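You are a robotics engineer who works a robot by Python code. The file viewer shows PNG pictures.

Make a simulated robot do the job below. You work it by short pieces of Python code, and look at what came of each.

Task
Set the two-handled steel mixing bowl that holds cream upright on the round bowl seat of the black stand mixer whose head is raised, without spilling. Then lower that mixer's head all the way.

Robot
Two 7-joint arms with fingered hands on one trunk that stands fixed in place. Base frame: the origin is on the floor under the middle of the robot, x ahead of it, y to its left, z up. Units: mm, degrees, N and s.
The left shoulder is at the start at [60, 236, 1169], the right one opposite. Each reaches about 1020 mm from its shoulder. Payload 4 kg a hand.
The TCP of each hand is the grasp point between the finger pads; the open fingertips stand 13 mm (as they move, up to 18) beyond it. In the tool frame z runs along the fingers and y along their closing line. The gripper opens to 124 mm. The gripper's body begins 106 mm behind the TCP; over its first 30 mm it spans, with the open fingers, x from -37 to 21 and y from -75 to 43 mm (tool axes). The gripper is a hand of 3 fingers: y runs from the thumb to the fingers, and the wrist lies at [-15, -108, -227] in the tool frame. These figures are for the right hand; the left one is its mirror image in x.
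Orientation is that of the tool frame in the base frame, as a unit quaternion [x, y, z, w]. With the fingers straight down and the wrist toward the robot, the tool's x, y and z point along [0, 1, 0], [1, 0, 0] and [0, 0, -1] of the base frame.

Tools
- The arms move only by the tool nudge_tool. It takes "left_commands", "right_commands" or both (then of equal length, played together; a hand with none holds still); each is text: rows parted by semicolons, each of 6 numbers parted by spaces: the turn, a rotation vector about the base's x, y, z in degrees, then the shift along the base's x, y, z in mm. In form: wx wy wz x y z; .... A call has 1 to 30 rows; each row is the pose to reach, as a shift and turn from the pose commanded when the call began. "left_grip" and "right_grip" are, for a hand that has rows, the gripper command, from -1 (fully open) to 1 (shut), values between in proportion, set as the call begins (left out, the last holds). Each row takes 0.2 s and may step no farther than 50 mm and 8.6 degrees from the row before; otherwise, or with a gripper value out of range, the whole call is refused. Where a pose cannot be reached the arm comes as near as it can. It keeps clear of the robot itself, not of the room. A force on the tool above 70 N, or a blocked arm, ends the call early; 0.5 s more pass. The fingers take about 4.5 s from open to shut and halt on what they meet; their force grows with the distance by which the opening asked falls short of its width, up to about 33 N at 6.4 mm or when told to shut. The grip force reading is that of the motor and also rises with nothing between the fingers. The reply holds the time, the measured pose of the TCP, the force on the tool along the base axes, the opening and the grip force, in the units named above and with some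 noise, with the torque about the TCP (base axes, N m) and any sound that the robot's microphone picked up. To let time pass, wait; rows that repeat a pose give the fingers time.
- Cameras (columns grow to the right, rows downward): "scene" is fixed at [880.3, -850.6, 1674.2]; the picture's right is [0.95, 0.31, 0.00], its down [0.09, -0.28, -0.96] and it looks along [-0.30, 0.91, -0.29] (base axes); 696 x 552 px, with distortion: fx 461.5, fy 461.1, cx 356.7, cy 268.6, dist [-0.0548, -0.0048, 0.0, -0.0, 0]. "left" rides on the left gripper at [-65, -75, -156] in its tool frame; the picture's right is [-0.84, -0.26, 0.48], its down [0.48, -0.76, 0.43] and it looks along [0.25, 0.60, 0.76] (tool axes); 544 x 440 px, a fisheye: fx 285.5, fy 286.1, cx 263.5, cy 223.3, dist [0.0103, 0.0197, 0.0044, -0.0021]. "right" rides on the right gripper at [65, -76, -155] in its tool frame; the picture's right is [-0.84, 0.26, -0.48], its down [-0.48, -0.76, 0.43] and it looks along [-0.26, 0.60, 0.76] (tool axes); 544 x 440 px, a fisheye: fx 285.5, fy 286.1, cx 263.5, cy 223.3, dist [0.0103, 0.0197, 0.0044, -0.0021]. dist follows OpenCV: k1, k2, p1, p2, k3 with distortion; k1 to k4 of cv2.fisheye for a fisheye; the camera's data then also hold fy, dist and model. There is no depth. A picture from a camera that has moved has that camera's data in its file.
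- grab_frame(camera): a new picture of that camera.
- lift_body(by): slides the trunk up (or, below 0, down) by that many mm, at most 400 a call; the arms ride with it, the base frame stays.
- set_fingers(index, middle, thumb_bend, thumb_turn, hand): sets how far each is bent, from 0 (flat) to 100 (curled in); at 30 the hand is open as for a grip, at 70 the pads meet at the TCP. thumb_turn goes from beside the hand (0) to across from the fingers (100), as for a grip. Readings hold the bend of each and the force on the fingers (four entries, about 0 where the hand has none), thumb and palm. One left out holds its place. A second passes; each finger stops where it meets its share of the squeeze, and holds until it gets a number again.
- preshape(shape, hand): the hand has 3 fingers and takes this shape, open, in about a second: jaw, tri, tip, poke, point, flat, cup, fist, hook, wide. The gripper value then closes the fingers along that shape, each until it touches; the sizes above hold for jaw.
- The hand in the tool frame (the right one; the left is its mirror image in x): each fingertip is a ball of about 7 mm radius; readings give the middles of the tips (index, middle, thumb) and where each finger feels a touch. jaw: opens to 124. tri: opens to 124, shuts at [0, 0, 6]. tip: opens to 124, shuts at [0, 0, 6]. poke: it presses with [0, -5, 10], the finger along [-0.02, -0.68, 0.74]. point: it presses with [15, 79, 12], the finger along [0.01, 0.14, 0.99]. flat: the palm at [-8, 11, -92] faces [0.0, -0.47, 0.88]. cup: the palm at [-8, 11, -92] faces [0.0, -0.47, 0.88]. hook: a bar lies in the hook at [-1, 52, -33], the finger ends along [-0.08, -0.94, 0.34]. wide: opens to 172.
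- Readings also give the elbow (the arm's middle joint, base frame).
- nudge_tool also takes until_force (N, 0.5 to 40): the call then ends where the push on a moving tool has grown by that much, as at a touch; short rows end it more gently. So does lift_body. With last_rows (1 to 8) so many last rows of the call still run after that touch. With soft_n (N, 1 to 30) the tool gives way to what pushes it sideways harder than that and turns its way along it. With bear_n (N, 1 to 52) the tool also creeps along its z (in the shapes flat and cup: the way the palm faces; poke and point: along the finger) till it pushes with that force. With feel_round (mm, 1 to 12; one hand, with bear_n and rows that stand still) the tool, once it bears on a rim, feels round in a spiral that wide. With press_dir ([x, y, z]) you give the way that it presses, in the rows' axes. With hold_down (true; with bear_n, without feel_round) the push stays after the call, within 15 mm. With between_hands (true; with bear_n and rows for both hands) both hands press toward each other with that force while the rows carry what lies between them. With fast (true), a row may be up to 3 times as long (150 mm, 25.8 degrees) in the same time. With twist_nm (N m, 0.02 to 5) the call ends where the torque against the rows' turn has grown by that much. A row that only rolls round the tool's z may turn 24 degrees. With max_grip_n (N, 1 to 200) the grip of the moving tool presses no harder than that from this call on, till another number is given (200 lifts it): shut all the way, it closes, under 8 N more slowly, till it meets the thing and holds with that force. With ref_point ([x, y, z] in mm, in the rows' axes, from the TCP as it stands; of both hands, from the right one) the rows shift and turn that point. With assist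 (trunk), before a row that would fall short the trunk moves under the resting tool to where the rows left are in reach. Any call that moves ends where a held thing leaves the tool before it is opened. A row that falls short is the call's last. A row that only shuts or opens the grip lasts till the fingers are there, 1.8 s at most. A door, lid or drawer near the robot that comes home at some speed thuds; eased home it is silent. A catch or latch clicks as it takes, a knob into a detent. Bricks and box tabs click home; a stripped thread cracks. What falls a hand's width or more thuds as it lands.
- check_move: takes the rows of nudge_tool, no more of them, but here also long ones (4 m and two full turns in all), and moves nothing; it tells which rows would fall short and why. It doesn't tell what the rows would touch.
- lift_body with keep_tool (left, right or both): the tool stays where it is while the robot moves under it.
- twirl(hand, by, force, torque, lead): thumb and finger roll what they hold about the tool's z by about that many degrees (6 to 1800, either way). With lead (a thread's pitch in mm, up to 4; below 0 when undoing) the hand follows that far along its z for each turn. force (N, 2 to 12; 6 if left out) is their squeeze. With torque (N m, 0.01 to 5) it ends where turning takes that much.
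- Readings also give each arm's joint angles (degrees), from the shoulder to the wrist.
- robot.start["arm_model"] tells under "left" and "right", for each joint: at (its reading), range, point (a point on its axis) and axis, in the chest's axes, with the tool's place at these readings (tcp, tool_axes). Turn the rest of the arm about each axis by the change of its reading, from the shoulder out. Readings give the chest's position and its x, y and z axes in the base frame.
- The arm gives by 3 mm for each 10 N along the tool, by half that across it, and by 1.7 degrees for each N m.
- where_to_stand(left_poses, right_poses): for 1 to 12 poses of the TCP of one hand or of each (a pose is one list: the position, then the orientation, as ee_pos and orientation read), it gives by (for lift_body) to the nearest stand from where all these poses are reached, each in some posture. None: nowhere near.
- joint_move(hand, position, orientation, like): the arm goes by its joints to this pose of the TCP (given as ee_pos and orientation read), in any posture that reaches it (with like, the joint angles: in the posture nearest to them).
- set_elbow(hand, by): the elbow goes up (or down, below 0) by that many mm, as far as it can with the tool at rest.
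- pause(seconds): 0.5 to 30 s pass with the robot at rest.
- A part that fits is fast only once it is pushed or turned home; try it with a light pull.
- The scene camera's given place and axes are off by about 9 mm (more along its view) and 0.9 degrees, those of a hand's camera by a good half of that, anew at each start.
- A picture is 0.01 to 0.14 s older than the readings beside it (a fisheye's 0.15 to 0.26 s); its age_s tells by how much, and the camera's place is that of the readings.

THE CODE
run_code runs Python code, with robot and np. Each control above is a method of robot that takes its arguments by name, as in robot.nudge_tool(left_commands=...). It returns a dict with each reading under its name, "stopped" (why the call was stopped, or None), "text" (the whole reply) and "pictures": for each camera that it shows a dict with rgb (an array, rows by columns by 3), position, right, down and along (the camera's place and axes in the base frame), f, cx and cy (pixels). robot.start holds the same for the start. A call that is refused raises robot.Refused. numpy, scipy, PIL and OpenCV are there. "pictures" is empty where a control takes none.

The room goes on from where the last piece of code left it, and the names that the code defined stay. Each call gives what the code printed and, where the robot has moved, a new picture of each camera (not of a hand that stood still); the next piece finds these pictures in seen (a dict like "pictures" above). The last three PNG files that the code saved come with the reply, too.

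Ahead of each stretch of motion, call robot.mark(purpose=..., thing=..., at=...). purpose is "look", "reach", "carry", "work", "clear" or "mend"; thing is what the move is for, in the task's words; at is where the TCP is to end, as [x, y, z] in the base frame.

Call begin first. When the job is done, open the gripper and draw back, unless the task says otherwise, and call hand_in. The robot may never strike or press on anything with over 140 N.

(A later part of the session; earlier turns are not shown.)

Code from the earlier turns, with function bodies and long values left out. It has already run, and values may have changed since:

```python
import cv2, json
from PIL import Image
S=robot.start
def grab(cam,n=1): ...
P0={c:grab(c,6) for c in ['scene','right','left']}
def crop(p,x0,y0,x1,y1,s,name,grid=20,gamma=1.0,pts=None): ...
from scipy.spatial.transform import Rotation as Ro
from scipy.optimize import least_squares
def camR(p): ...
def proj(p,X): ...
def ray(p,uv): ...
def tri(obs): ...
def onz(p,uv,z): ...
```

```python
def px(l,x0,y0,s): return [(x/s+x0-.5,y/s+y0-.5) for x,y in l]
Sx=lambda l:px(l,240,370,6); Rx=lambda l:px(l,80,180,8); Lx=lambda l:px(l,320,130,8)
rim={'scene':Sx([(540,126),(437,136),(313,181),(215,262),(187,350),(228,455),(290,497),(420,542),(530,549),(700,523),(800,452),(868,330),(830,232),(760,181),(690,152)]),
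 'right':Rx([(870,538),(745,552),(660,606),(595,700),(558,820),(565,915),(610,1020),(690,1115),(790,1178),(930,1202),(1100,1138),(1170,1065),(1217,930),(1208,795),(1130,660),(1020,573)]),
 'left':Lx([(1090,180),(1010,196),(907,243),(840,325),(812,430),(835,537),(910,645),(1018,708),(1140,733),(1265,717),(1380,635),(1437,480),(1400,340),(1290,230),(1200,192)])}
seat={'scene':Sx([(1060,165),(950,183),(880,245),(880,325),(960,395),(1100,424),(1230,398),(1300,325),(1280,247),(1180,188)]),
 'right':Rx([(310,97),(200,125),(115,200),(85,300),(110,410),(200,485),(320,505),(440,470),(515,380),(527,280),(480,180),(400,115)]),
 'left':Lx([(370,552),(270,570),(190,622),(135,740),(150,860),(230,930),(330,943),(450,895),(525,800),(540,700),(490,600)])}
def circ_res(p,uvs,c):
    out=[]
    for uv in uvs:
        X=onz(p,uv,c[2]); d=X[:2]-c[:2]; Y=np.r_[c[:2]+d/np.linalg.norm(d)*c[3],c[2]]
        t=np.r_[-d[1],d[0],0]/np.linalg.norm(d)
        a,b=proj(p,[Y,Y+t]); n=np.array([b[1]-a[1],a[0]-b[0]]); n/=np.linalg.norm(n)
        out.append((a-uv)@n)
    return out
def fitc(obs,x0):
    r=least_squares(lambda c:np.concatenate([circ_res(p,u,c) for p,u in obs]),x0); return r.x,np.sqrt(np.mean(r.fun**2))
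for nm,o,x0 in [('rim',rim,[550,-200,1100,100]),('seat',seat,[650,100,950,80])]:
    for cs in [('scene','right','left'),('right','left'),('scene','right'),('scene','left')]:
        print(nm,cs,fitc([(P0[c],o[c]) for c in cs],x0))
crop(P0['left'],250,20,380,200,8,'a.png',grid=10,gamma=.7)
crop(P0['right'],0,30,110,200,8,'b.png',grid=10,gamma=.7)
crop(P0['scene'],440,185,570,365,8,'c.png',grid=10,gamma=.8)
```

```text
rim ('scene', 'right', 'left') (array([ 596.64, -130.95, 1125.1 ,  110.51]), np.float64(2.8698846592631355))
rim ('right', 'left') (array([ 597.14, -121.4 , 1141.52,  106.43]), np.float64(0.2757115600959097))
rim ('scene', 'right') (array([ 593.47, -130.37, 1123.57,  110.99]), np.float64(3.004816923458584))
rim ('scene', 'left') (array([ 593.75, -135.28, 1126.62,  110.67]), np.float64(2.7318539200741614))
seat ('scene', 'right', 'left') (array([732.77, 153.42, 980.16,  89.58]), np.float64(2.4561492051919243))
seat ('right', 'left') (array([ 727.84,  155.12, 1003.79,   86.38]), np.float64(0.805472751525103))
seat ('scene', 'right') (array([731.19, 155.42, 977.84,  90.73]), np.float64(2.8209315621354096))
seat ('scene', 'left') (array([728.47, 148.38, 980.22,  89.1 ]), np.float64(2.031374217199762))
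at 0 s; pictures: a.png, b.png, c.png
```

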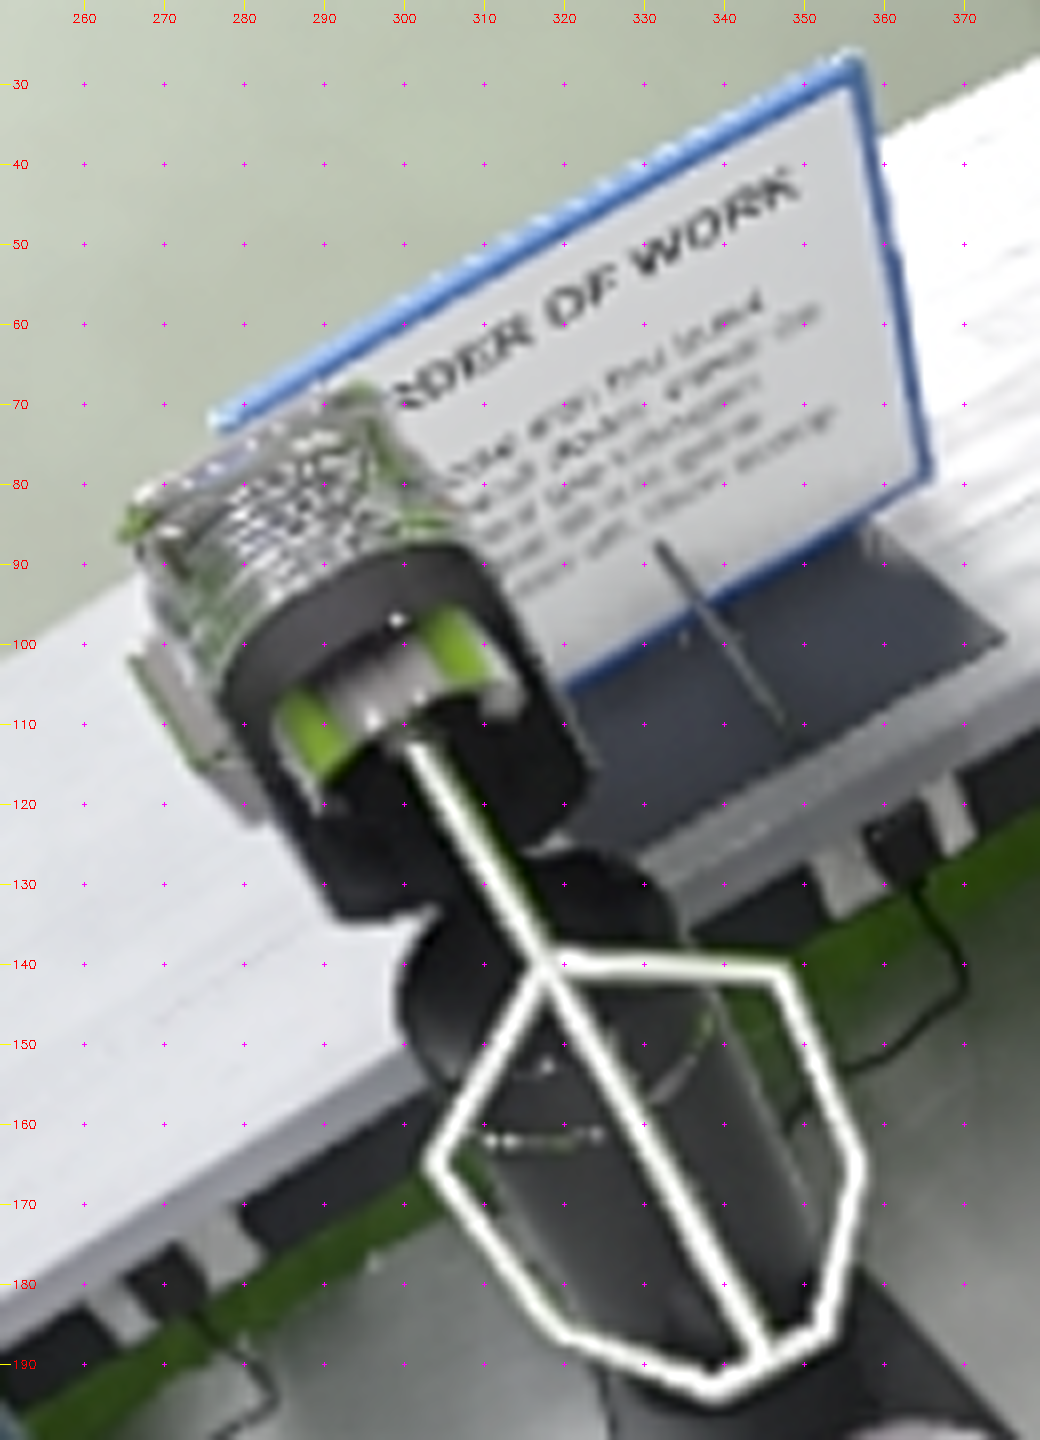

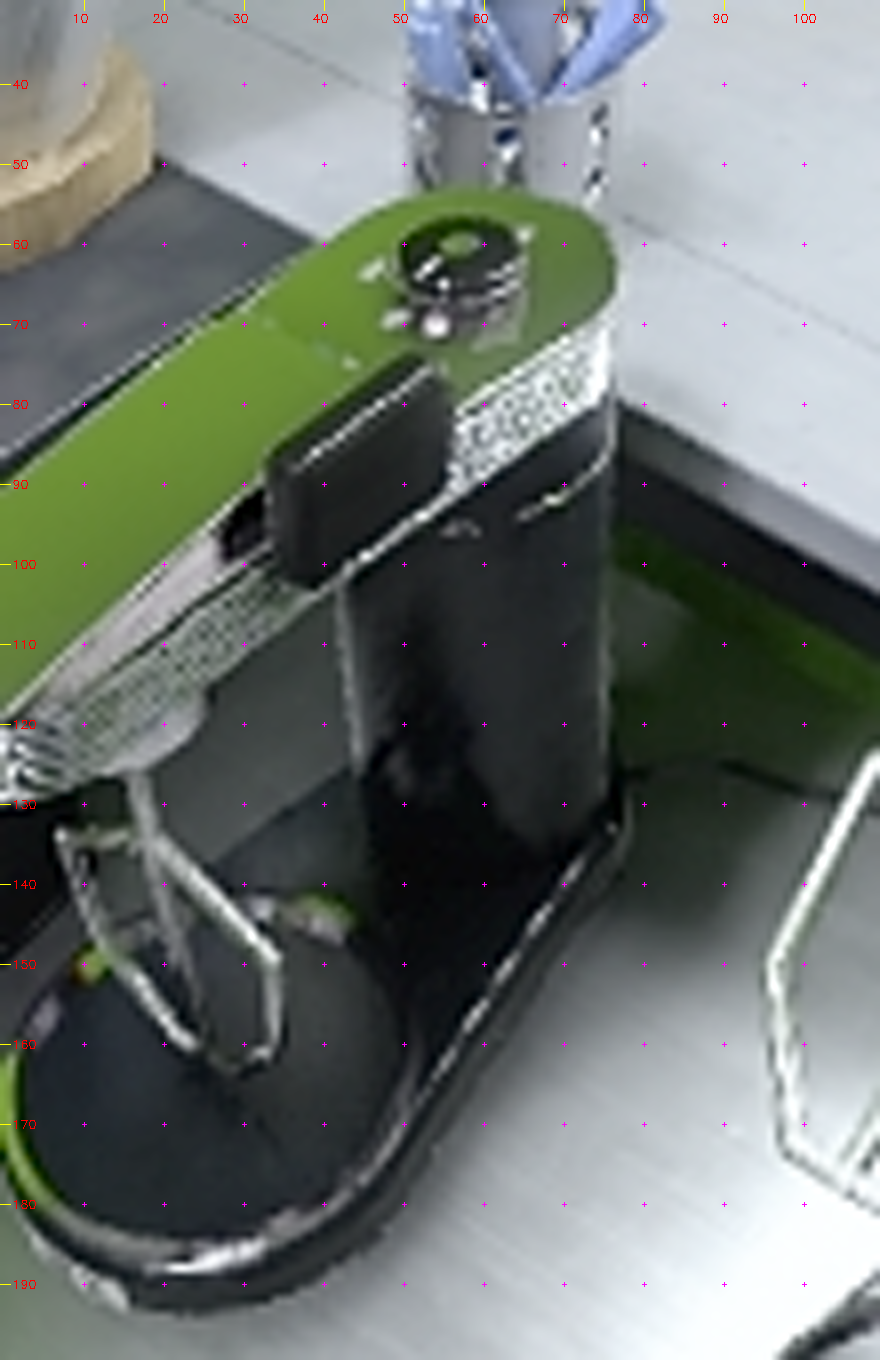

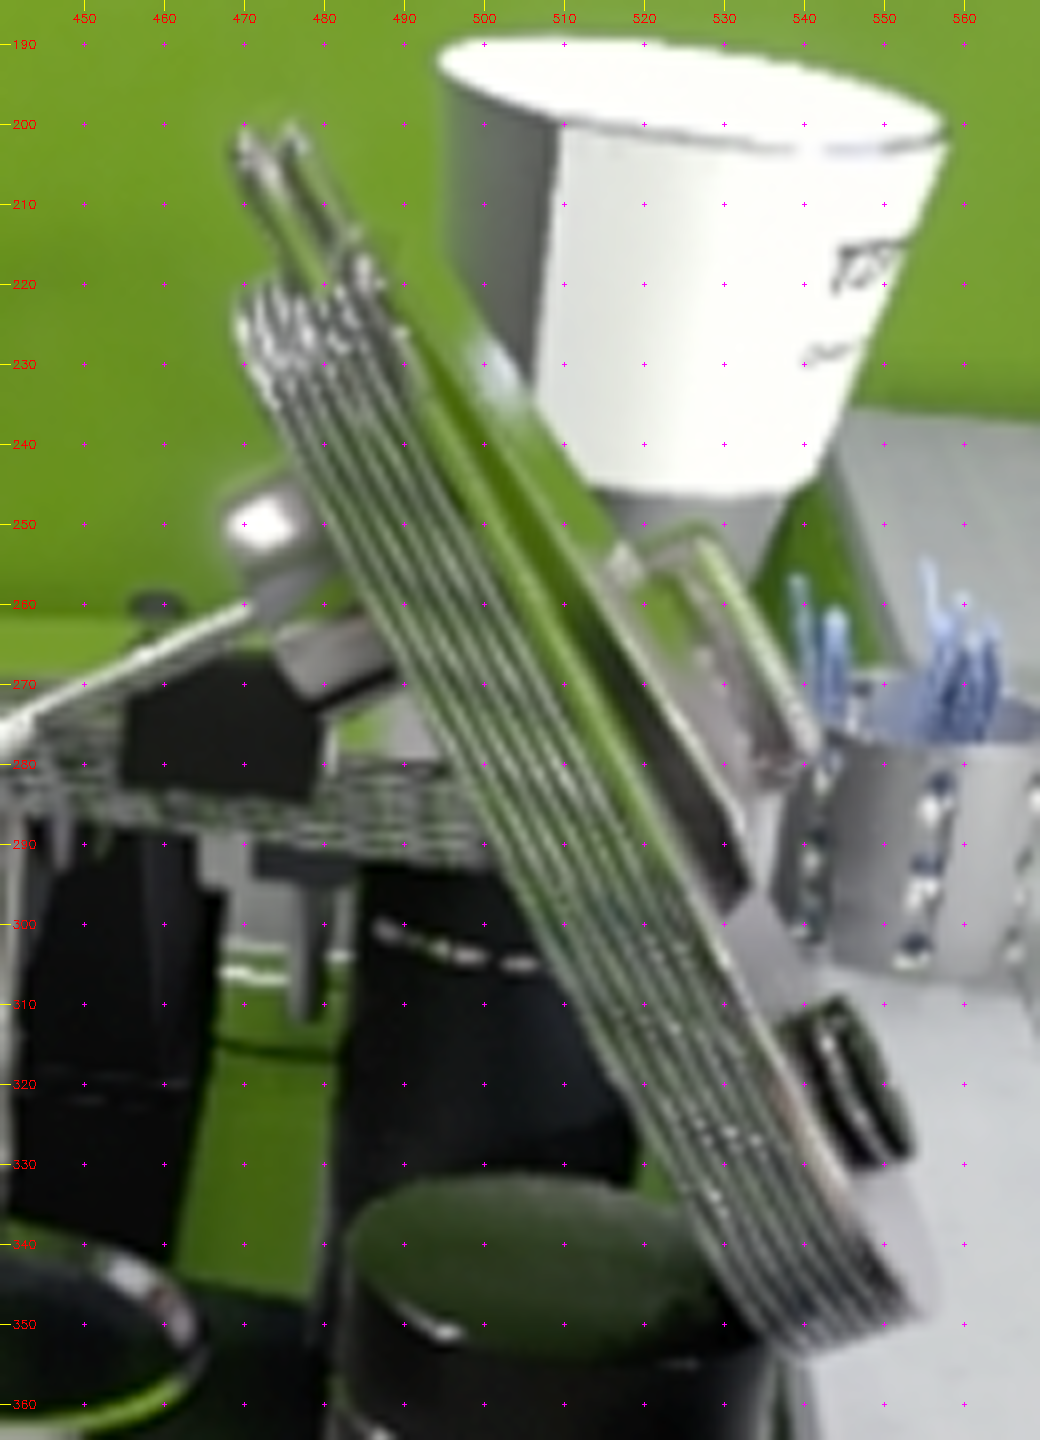

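```python
def toolR(r,h): return Ro.from_quat(r[h+'_orientation']).as_matrix()
def tips(r,h): return np.array(r[h+'_ee_pos'])+np.array(r[h+'_fingertips'])@toolR(r,h).T
def ball(p,X,rad=7,n=24):
    v=X-p['position'];v/=np.linalg.norm(v);a=np.cross(v,[0.1,0.2,1]);a/=np.linalg.norm(a);b=np.cross(v,a)
    t=np.linspace(0,2*np.pi,n,endpoint=False)
    return proj(p,np.vstack([X,X+rad*(np.outer(np.cos(t),a)+np.outer(np.sin(t),b))]))
T=np.vstack([tips(S,'right'),tips(S,'left')])
for c in P0: print(c,proj(P0[c],T).round(1).tolist())
crop(P0['scene'],170,0,340,160,8,'a.png',grid=10,pts=np.vstack([ball(P0['scene'],t) for t in T]))
crop(P0['right'],180,130,360,440,5,'b.png',grid=10,pts=np.vstack([ball(P0['right'],t) for t in T]))
crop(P0['left'],170,130,350,440,5,'c.png',grid=10,pts=np.vstack([ball(P0['left'],t) for t in T]))
```

```text
scene [[290.7, 143.6], [286.2, 144.2], [221.5, 142.1], [321.3, 139.6], [323.7, 139.3], [273.1, 138.2]]
right [[272.8, 205.4], [289.2, 216.7], [225.5, 394.1], [-97.7, 79.2], [-106.2, 72.6], [-233.4, 202.1]]
left [[497.9, 8.4], [507.6, 5.0], [620.6, 68.0], [256.0, 208.2], [238.3, 218.6], [302.0, 395.4]]
at 0 s; pictures: a.png, b.png, c.png
```

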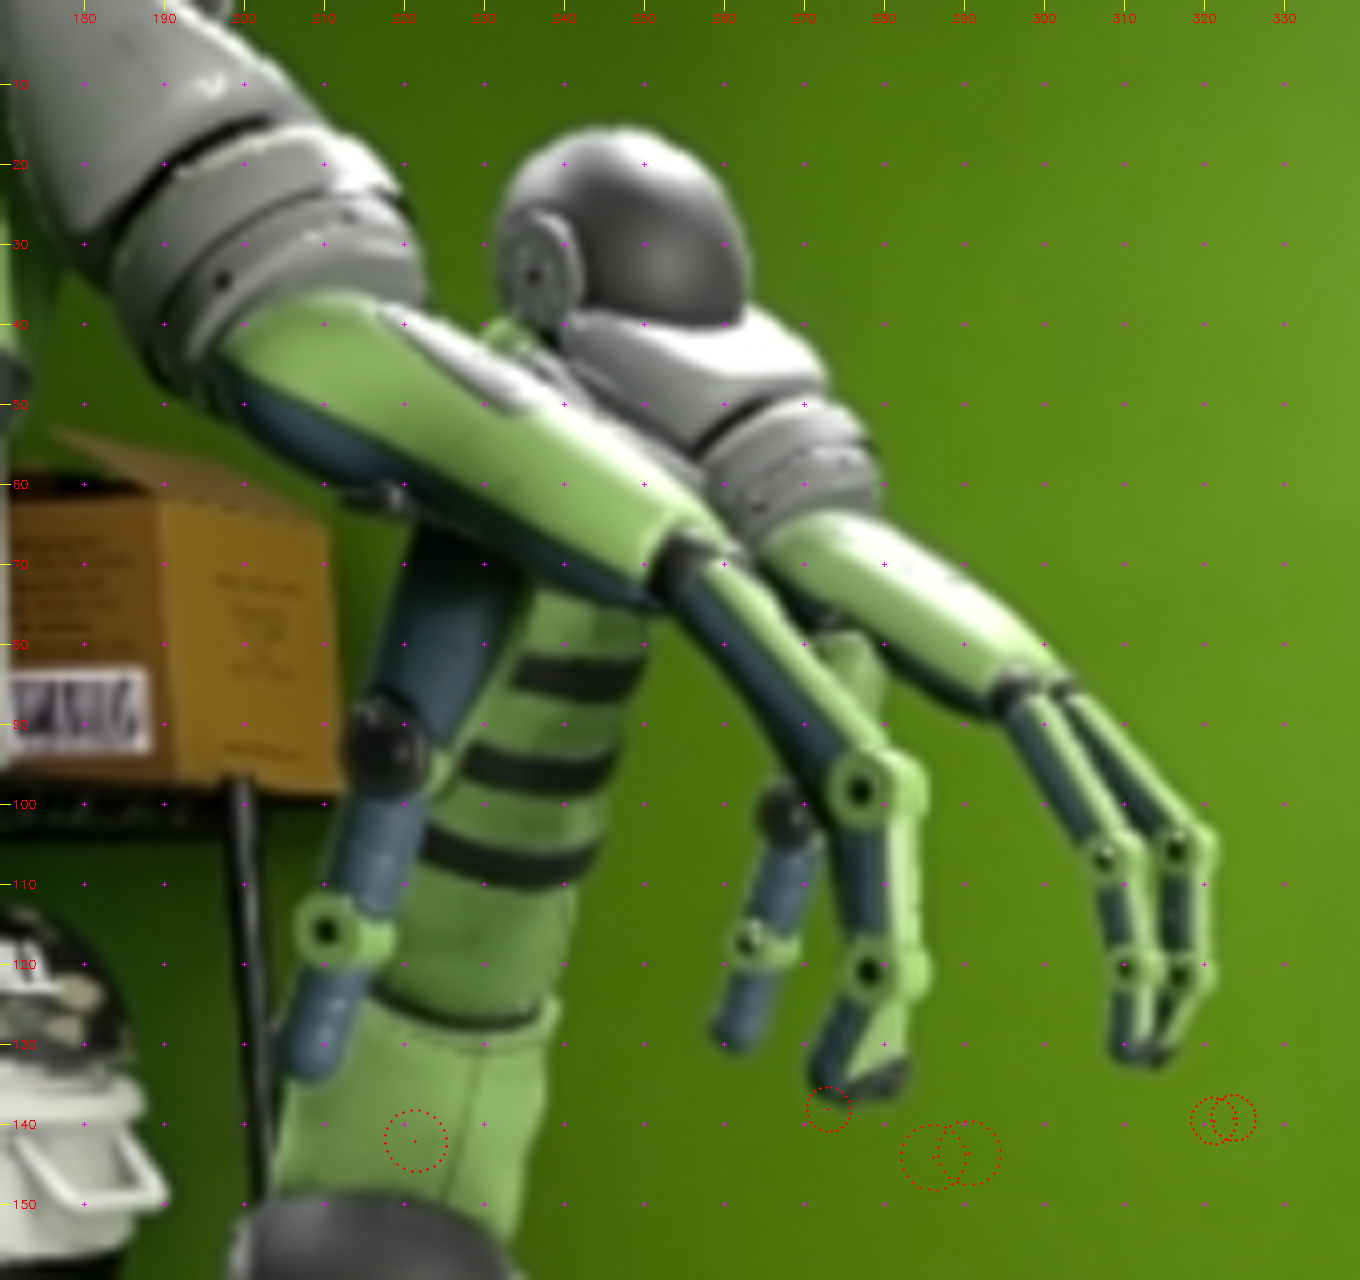

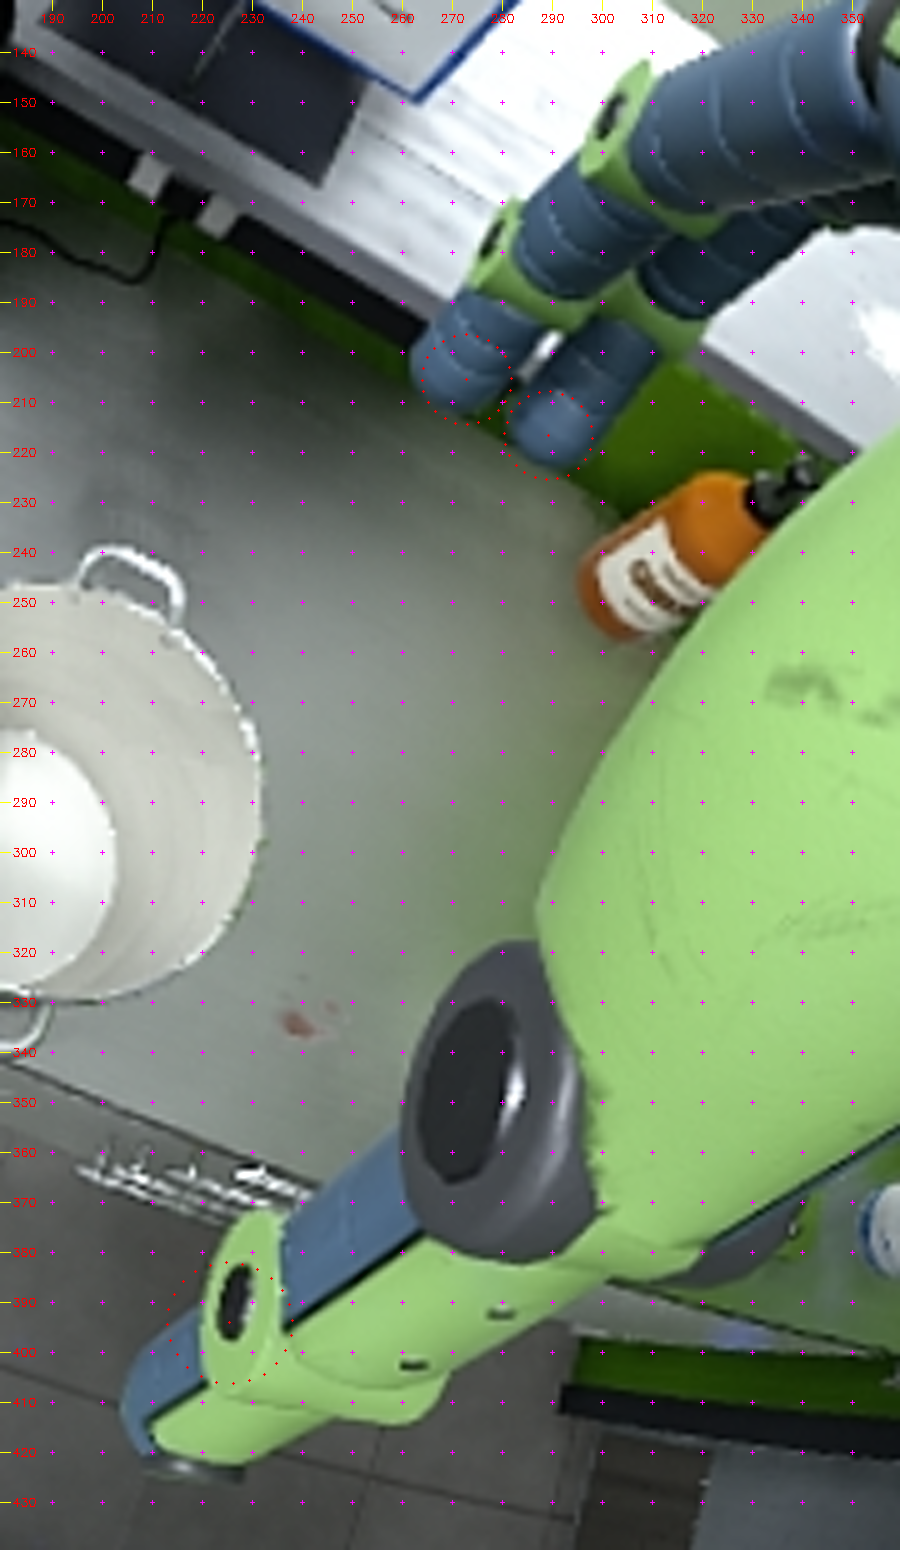

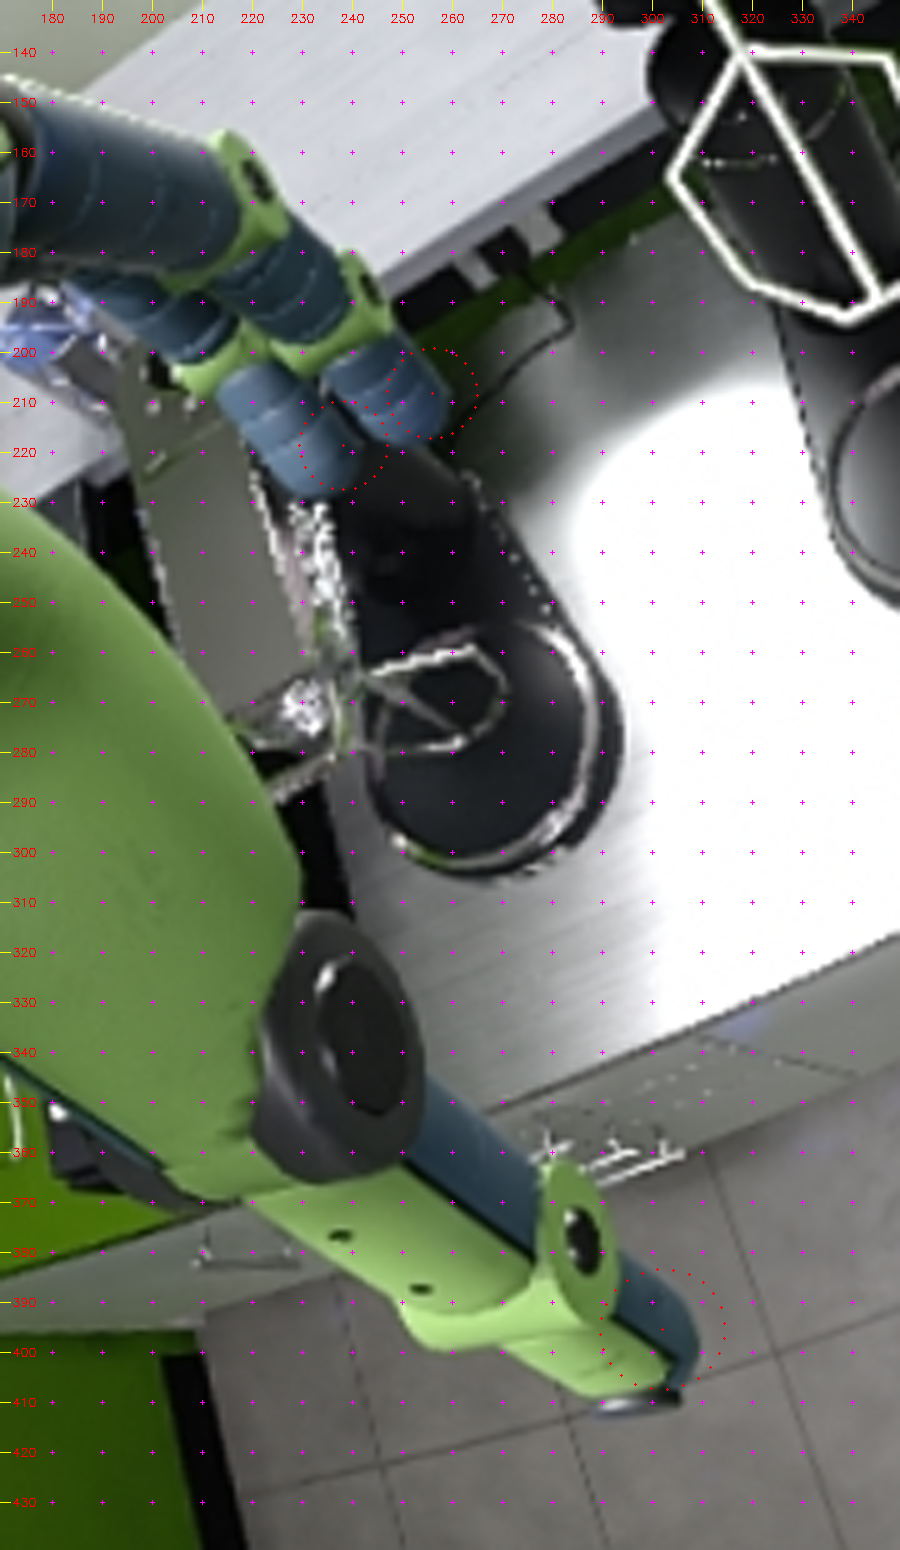

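```python
crop(P0['scene'],545,260,696,500,6,'a.png',grid=10)
crop(P0['left'],440,0,544,200,7,'b.png',grid=10,pts=np.vstack([ball(P0['left'],t) for t in T]))
crop(P0['scene'],380,240,490,370,10,'c.png',grid=10)
```

```text
at 0 s; pictures: a.png, b.png, c.png
```

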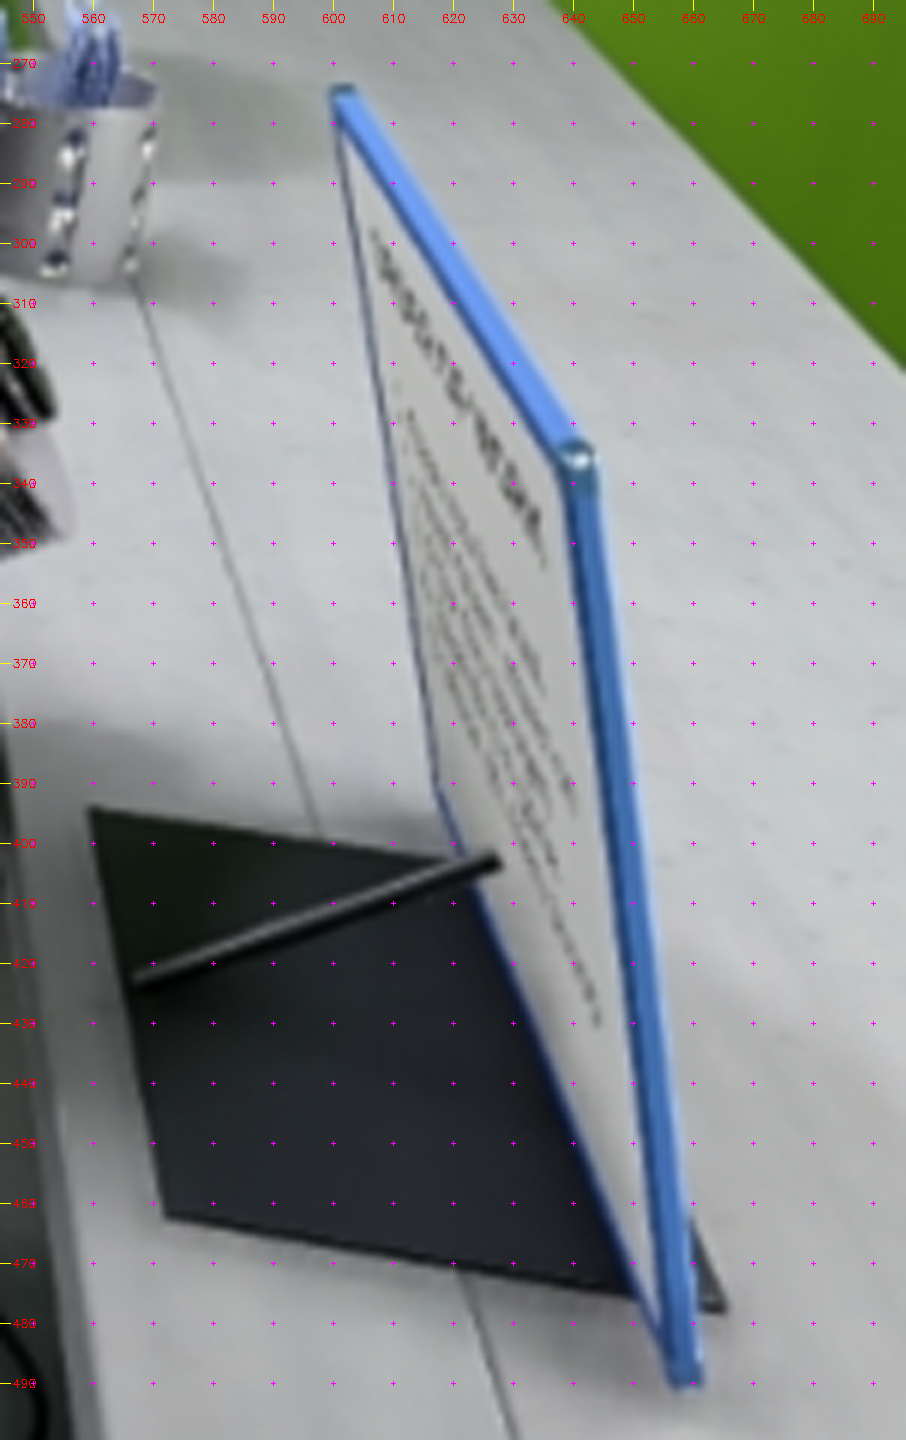

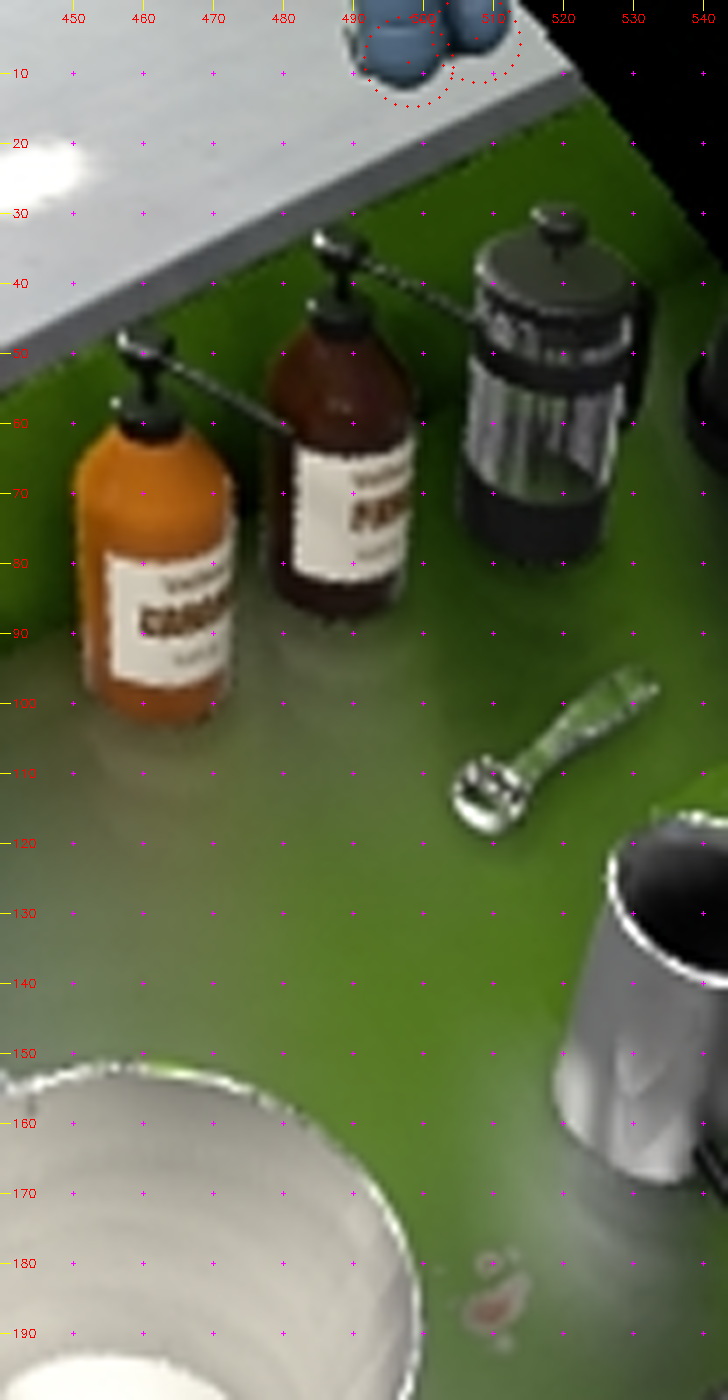

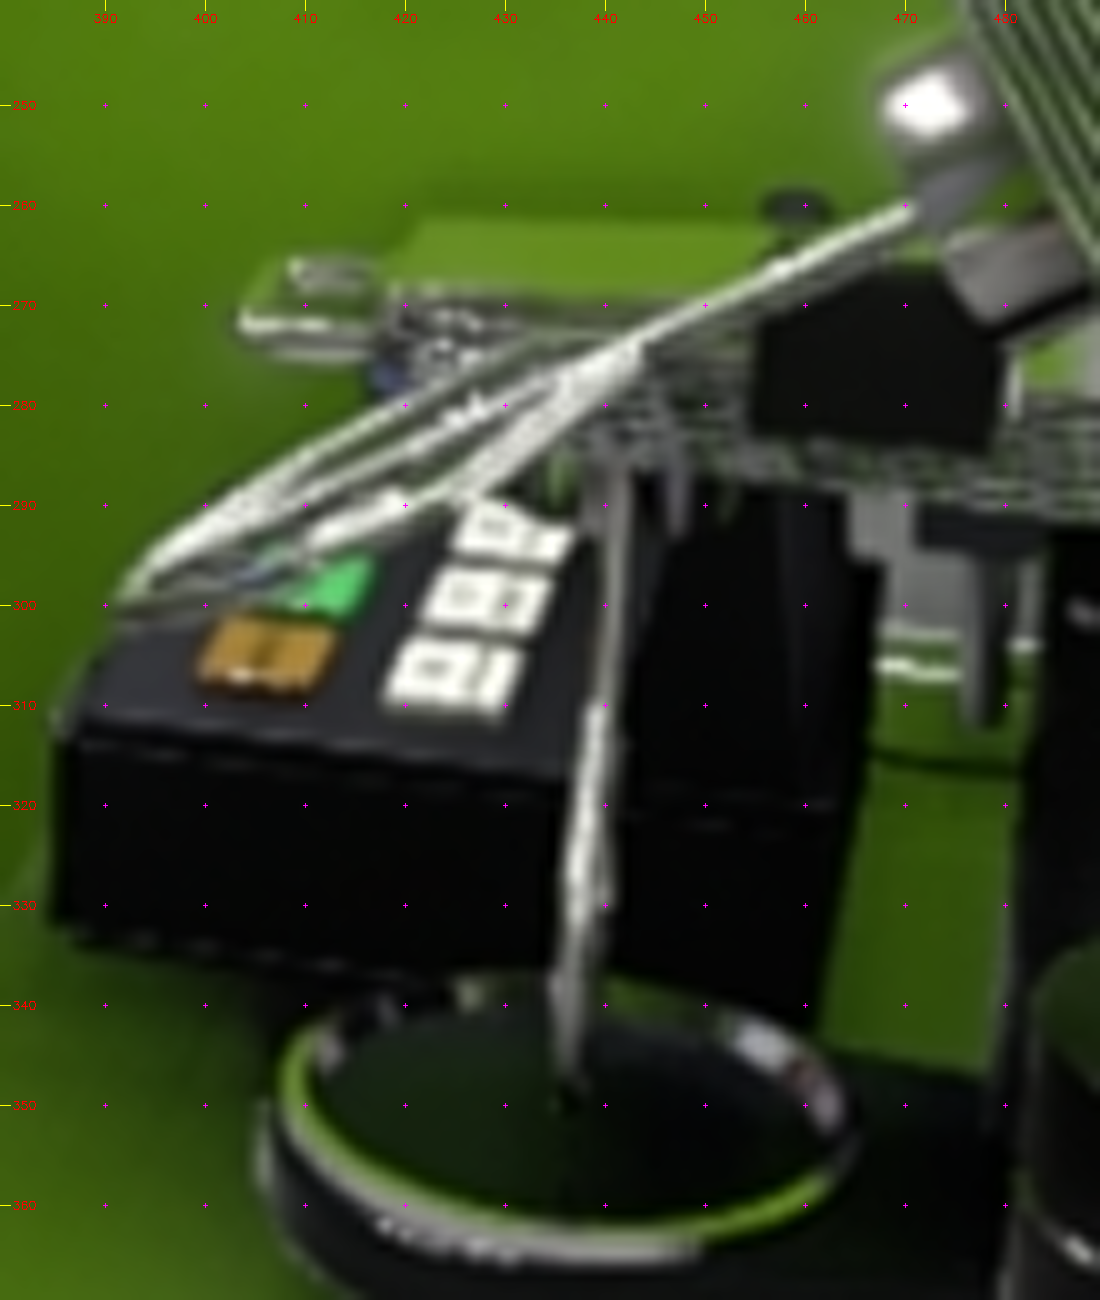

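```python
for c in P0: P0[c]['cam']=c
IM={'s0':P0['scene'],'r0':P0['right'],'l0':P0['left']}
def corr(p,d):
    q=dict(p); R=camR(p); q['position']=p['position']+R.T@d[:3]
    R2=Ro.from_rotvec(np.radians(d[3:6])).as_matrix()@R
    q['right'],q['down'],q['along']=R2; return q
known=[('s0',T[2],(208.8,130.6),.8),('s0',T[1],(274.6,133.0),.8),('s0',T[0],(279,132.6),1),('s0',T[5],(261.5,128.2),.8),('s0',T[3],(310.8,129.6),.8),('s0',T[4],(313.2,129.4),1),
 ('r0',T[0],(270.8,203.2),1.5),('r0',T[1],(289,214),1.5),('r0',T[2],(216.5,409.5),4),
 ('l0',T[3],(250.5,210.5),1.5),('l0',T[4],(233,221),1.5),('l0',T[5],(297.5,397.5),4),('l0',T[0],(497,5.8),1.5),('l0',T[1],(506.8,1.5),1.5)]
pts={'signTL':{'s0':(601.6,275.2),'r0':(212.7,59.3),'l0':(277.3,72)},
 'signTR':{'s0':(641,335.8),'r0':(298,112.7),'l0':(356,27.3)},
 'signBR':{'s0':(658.6,489.5),'r0':(263,149.5),'l0':(365.3,79.3)},
 'plateFR':{'s0':(572,462.3),'r0':(243.5,167),'l0':(375.3,99.3)},
 'plateFL':{'s0':(559,394),'r0':(187,134)},
 'rodtop':{'s0':(627,403),'r0':(233.3,121),'l0':(332,87.5)},
 'beatJ':{'s0':(443,275.3),'r0':(139,124),'l0':(317.5,140)},
 'beatR1':{'s0':(424.5,289.5),'r0':(151.7,151),'l0':(347.3,141.2)},
 'beatL1':{'r0':(108.5,124.5),'l0':(303.7,164.5)},
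 'beatR2':{'r0':(132.5,174),'l0':(356.7,165.5)},
 'beatL2':{'r0':(96,150.5),'l0':(319.5,186)},
 'beatR3':{'s0':(392,301),'r0':(111.8,182),'l0':(352.4,186.2)},
 'beatL3':{'r0':(98,173),'l0':(338.7,193.3)},
 'beatTop':{'s0':(471,261),'r0':(160,94.3),'l0':(301,112.7)},
 'stain':{'r0':(239,334.5),'l0':(509.5,187)},
 'hFar':{'s0':(397,439),'r0':(208.5,242),'l0':(428.3,154.5)},
 'hNear':{'s0':(262,414),'r0':(173.5,336.5),'l0':(493.3,223.2)},
}
circs={'rim':{'s0':rim['scene'],'r0':rim['right'],'l0':rim['left']},'seat':{'s0':seat['scene'],'r0':seat['right'],'l0':seat['left']}}
cinit={'rim':[596,-130,1125,110],'seat':[730,150,980,88]}
csig={'rim':.6,'seat':1.2}
def BA(verbose=True):
    names=list(pts); cn=list(circs); cams=['scene','right','left']
    x0=np.r_[np.zeros(18),np.concatenate([tri([(IM[k],np.array(u)) for k,u in pts[n].items()])[0] for n in names]),np.concatenate([cinit[c] for c in cn])]
    def un(x):
        D={c:x[6*i:6*i+6] for i,c in enumerate(cams)}
        return D,{k:corr(p,D[p['cam']]) for k,p in IM.items()},dict(zip(names,x[18:18+3*len(names)].reshape(-1,3))),dict(zip(cn,x[18+3*len(names):].reshape(-1,4)))
    def f(x):
        D,Q,X,C=un(x); r=[D['scene']/[6,6,10,.7,.7,.7],D['right']/[3.5,3.5,5,.4,.4,.4],D['left']/[3.5,3.5,5,.4,.4,.4]]
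        for k,Xk,uv,s in known: r.append((proj(Q[k],Xk)[0]-uv)/s)
        for n in names:
            for k,uv in pts[n].items(): r.append((proj(Q[k],X[n])[0]-uv)/.6)
        for n in cn:
            for k,uv in circs[n].items(): r.append(np.array(circ_res(Q[k],uv,C[n]))/csig[n])
        return np.concatenate(r)
    s=least_squares(f,x0,loss='soft_l1',f_scale=1.5,x_scale='jac'); D,Q,X,C=un(s.x)
    sd=np.sqrt(np.diag(np.linalg.inv(s.jac.T@s.jac)))
    if verbose:
        print('rms',np.sqrt(np.mean(s.fun**2)));print(D)
        for k,Xk,uv,sg in known: print(k,(proj(Q[k],Xk)[0]-uv).round(1),end=' ')
        print()
        for n in names: print(n,X[n],[(proj(Q[k],X[n])[0]-uv).round(1).tolist() for k,uv in pts[n].items()])
        print(C,sd[-4*len(cn):])
    return D,Q,X,C
D,Q,X,C=BA()
```

```text
rms 0.6646163670052331
{'scene': array([ 2.3 ,  4.65,  6.56,  0.77, -1.25,  0.25]), 'right': array([ 1.35, -0.5 , 17.05,  0.48, -0.2 ,  0.29]), 'left': array([ 3.97, -0.8 ,  3.26, -0.09,  0.05, -0.25])}
s0 [-0.2  0.1] s0 [-0.2  0.2] s0 [-0.   0.1] s0 [ 0.3 -0.1] s0 [-0.3  0.4] s0 [-0.2  0.3] r0 [ 0.1 -0.9] r0 [-0.4  0.6] r0 [0.7 0.5] l0 [ 0.4 -0.9] l0 [ 0.1 -0.8] l0 [-1.   2.9] l0 [-0.5 -0.3] l0 [-0.5  0.6] 
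signTL [1101.8   130.63 1381.26] [[-0.1, 0.3], [-0.1, -0.3], [0.0, -0.3]]
signTR [1103.05 -160.86 1381.86] [[-0.2, 0.2], [0.2, -0.1], [-0.4, -0.3]]
signBR [1181.41 -162.9  1122.85] [[0.0, -0.0], [-0.3, 0.4], [-0.1, -0.4]]
plateFR [1054.   -126.65 1119.01] [[0.1, -0.0], [-0.2, 0.2], [0.0, -0.2]]
plateFL [1053.47   93.82 1118.86] [[-0.1, 0.1], [0.0, -0.2]]
rodtop [1152.68  -16.3  1185.76] [[0.0, -0.1], [0.1, 0.3], [-0.3, 0.0]]
beatJ [ 782.49  153.1  1340.75] [[0.2, -0.3], [0.1, 0.1], [0.1, 0.3]]
beatR1 [ 750.1    95.87 1322.36] [[-0.1, -0.0], [0.1, 0.5], [-0.5, -0.1]]
beatL1 [ 750.55  210.7  1327.59] [[0.0, -0.1], [0.1, 0.1]]
beatR2 [ 697.28  106.59 1292.05] [[0.0, -0.1], [0.1, 0.1]]
beatL2 [ 700.43  204.7  1292.95] [[-0.0, 0.1], [-0.1, -0.1]]
beatR3 [ 669.76  139.1  1268.81] [[-0.1, 0.1], [0.1, -0.3], [0.1, 0.2]]
beatL3 [ 668.11  174.69 1273.96] [[0.1, -0.2], [0.2, 0.2]]
beatTop [ 844.14  149.91 1386.64] [[1.8, -2.6], [-0.3, 0.7], [0.7, 0.3]]
stain [ 597.65 -376.29  903.82] [[-0.0, 0.1], [-0.1, -0.0]]
hFar [ 748.99 -128.86 1100.96] [[0.9, -0.2], [-0.3, 0.6], [0.9, 0.0]]
hNear [ 472.46 -142.11 1104.48] [[0.4, -0.1], [0.3, 0.9], [-0.3, 0.1]]
{'rim': array([ 609.91, -135.06, 1111.45,  109.76]), 'seat': array([750.29, 150.38, 958.15,  90.17])} [2.55 2.27 3.17 0.61 3.45 2.94 4.39 0.88]
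at 0 s; pictures: none, as the robot has not moved
```

```python
s0,r0,l0=Q['s0'],Q['r0'],Q['l0']
def circ(c,r,z,n=72):
    t=np.linspace(0,2*np.pi,n,endpoint=False); return np.c_[c[0]+r*np.cos(t),c[1]+r*np.sin(t),np.full(n,z)]
def ony(p,uv,y):
    v=ray(p,uv); return p['position']+v*(y-p['position'][1])/v[1]
B=C['rim']
foot=Sx([(297,855),(335,912),(420,952),(530,967),(640,945),(720,900),(752,855)])
r=least_squares(lambda c:circ_res(s0,foot,np.r_[B[:2],c]),[903,80]); print('foot z,r',r.x,r.fun)
cream=Rx([(790,762),(680,785),(595,850),(900,795),(965,880),(987,980),(960,1085),(880,1165)])
r=least_squares(lambda c:circ_res(r0,cream,np.r_[B[:2],c]),[950,90]); print('cream z,r',r.x,r.fun)
fl=Sx([(1060,197),(960,215),(905,255),(1160,207),(1250,258),(1285,310)])
flr=Rx([(310,120),(210,140),(130,210),(400,138)])
r=least_squares(lambda c:np.r_[circ_res(s0,fl,np.r_[C['seat'][:2],c]),circ_res(r0,flr,np.r_[C['seat'][:2],c])],[945,86]); print('seat floor z,r',r.x,r.fun)
col=[(s0,[(483,340),(490,333.5),(505,331),(520,334),(495,351),(510,354.3),(524,355)]),(r0,[(160,114.7),(150,117.5),(181,127),(182,133),(160,143),(168,142)]),(l0,[(299,145),(302,136),(322,125),(331,129),(302,153)])]
print('column top',fitc(col,[940,150,1210,60]))
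seat2=[(s0,[(408,348),(415,341),(435,337),(455,341),(464,352),(458,360),(440,362.5),(420,359.5)]),(r0,[(1,165),(6,179),(20,186),(35,184),(47,174),(52,160),(42,143),(30,141.5)]),(l0,[(270,254),(284,262),(288,278),(281,295),(265,303),(250,298),(243,285)])]
print('seat2',fitc(seat2,[750,500,958,90]))
for nm,uv,y in [('handle R corner',(472,205),110),('handle L corner',(470,202),190),('nose low',(469,225),150),('rear low R',(539,354),95),('knob',(546,319),150)]:
    print(nm,ony(s0,uv,y))
print('hR',tri([(s0,np.array((472.5,205))),(r0,np.array((191,62))),(l0,np.array((295,69)))]))
print('hL',tri([(s0,np.array((472,203))),(r0,np.array((158,42.5))),(l0,np.array((266.5,84)))]))
print('knob2',tri([(r0,np.array((57,61))),(l0,np.array((203,203)))]))
for uv in [(403.5,272),(408,265.5),(418,269),(422,261.5),(455,283),(479,267)]: print(uv,ony(s0,uv,440),ony(s0,uv,520))
```

```text
foot z,r [926.65  87.47] [ 0.07  1.17  0.02 -0.24 -0.27  0.11 -0.91]
cream z,r [935.12  83.47] [-0.96 -1.73 -0.3   0.73  0.35  0.24  0.52  1.2 ]
seat floor z,r [945.44  86.08] [-0.3  -0.77 -1.57  0.86  0.78  0.72  0.14 -0.02 -0.39  0.74]
column top (array([ 941.54,  145.41, 1199.94,   57.36]), np.float64(0.6794449469516324))
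seat2 (array([739.44, 533.59, 956.93,  91.5 ]), np.float64(0.7998829937099696))
handle R corner [ 834.62  110.   1509.89]
handle L corner [ 825.91  190.   1503.  ]
nose low [ 829.91  150.   1459.9 ]
rear low R [1000.84   95.   1206.55]
knob [1011.28  150.   1265.37]
hR (array([ 834.78,  112.17, 1505.84]), [[-0.5, 1.8], [-1.3, -1.6], [0.7, -1.5]])
hL (array([ 832.71,  183.64, 1506.56]), [[1.1, -2.0], [0.1, 1.0], [0.7, 1.3]])
knob2 (array([ 949.75,  563.8 , 1221.28]), [[-0.1, 0.4], [-0.2, -0.2]])
(403.5, 272) [ 637.09  440.   1243.54] [ 621.91  520.   1217.13]
(408, 265.5) [ 649.67  440.   1265.03] [ 635.27  520.   1239.96]
(418, 269) [ 679.78  440.   1257.33] [ 667.25  520.   1231.78]
(422, 261.5) [ 690.29  440.   1281.37] [ 678.43  520.   1257.31]
(455, 283) [ 789.45  440.   1226.18] [ 783.76  520.   1198.69]
(479, 267) [ 852.44  440.   1281.22] [ 850.67  520.   1257.15]
at 0 s; pictures: none, as the robot has not moved
```

```python
for z in (900,905,910,920):
    r=least_squares(lambda c:circ_res(s0,foot,np.r_[c[:2],z,c[2]]),[610,-135,80]); print(z,r.x,r.fun)
crop(s0,240,370,420,552,7,'a.png',grid=0,gamma=.8,pts=proj(s0,np.vstack([circ(B,110,B[2]),circ(B,75,903),circ(B,87,927)])))
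crop(s0,260,460,400,545,10,'b.png',grid=0,gamma=.8)
Image.fromarray(cv2.resize(s0['rgb'],None,fx=2,fy=2,interpolation=cv2.INTER_CUBIC)).save('c.png')
# counter front edge
for z in (890,900,910):
    print(z,onz(s0,(245.5,551),z),onz(s0,(280,497),z),onz(s0,(355,370),z),onz(r0,(80,290.3),z),onz(r0,(160,332),z),onz(l0,(440,266.5),z),onz(l0,(500,228),z))
```

```text
900 [ 599.2  -110.78   89.95] [-0.37  0.76 -0.26 -0.32 -0.09  0.55 -0.29]
905 [ 601.04 -115.57   89.37] [-0.37  0.76 -0.26 -0.32 -0.09  0.55 -0.29]
910 [ 602.87 -120.35   88.78] [-0.37  0.76 -0.26 -0.32 -0.09  0.55 -0.29]
920 [ 606.54 -129.91   87.61] [-0.37  0.76 -0.26 -0.32 -0.09  0.55 -0.29]
890 [ 494.22 -279.91  890.  ] [ 497.01 -134.7   890.  ] [491.15 436.24 890.  ] [500.87 145.34 890.  ] [ 501.94 -131.47  890.  ] [503.43  -8.12 890.  ] [ 503.21 -254.27  890.  ]
900 [ 499.2  -287.18  900.  ] [ 501.94 -143.83  900.  ] [496.16 419.77 900.  ] [499.41 143.45 900.  ] [ 500.46 -130.32  900.  ] [501.05  -5.95 900.  ] [ 500.83 -249.41  900.  ]
910 [ 504.17 -294.45  910.  ] [ 506.88 -152.97  910.  ] [501.17 403.29 910.  ] [497.94 141.55 910.  ] [ 498.98 -129.16  910.  ] [498.67  -3.79 910.  ] [ 498.45 -244.56  910.  ]
at 0 s; pictures: a.png, b.png, c.png
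```

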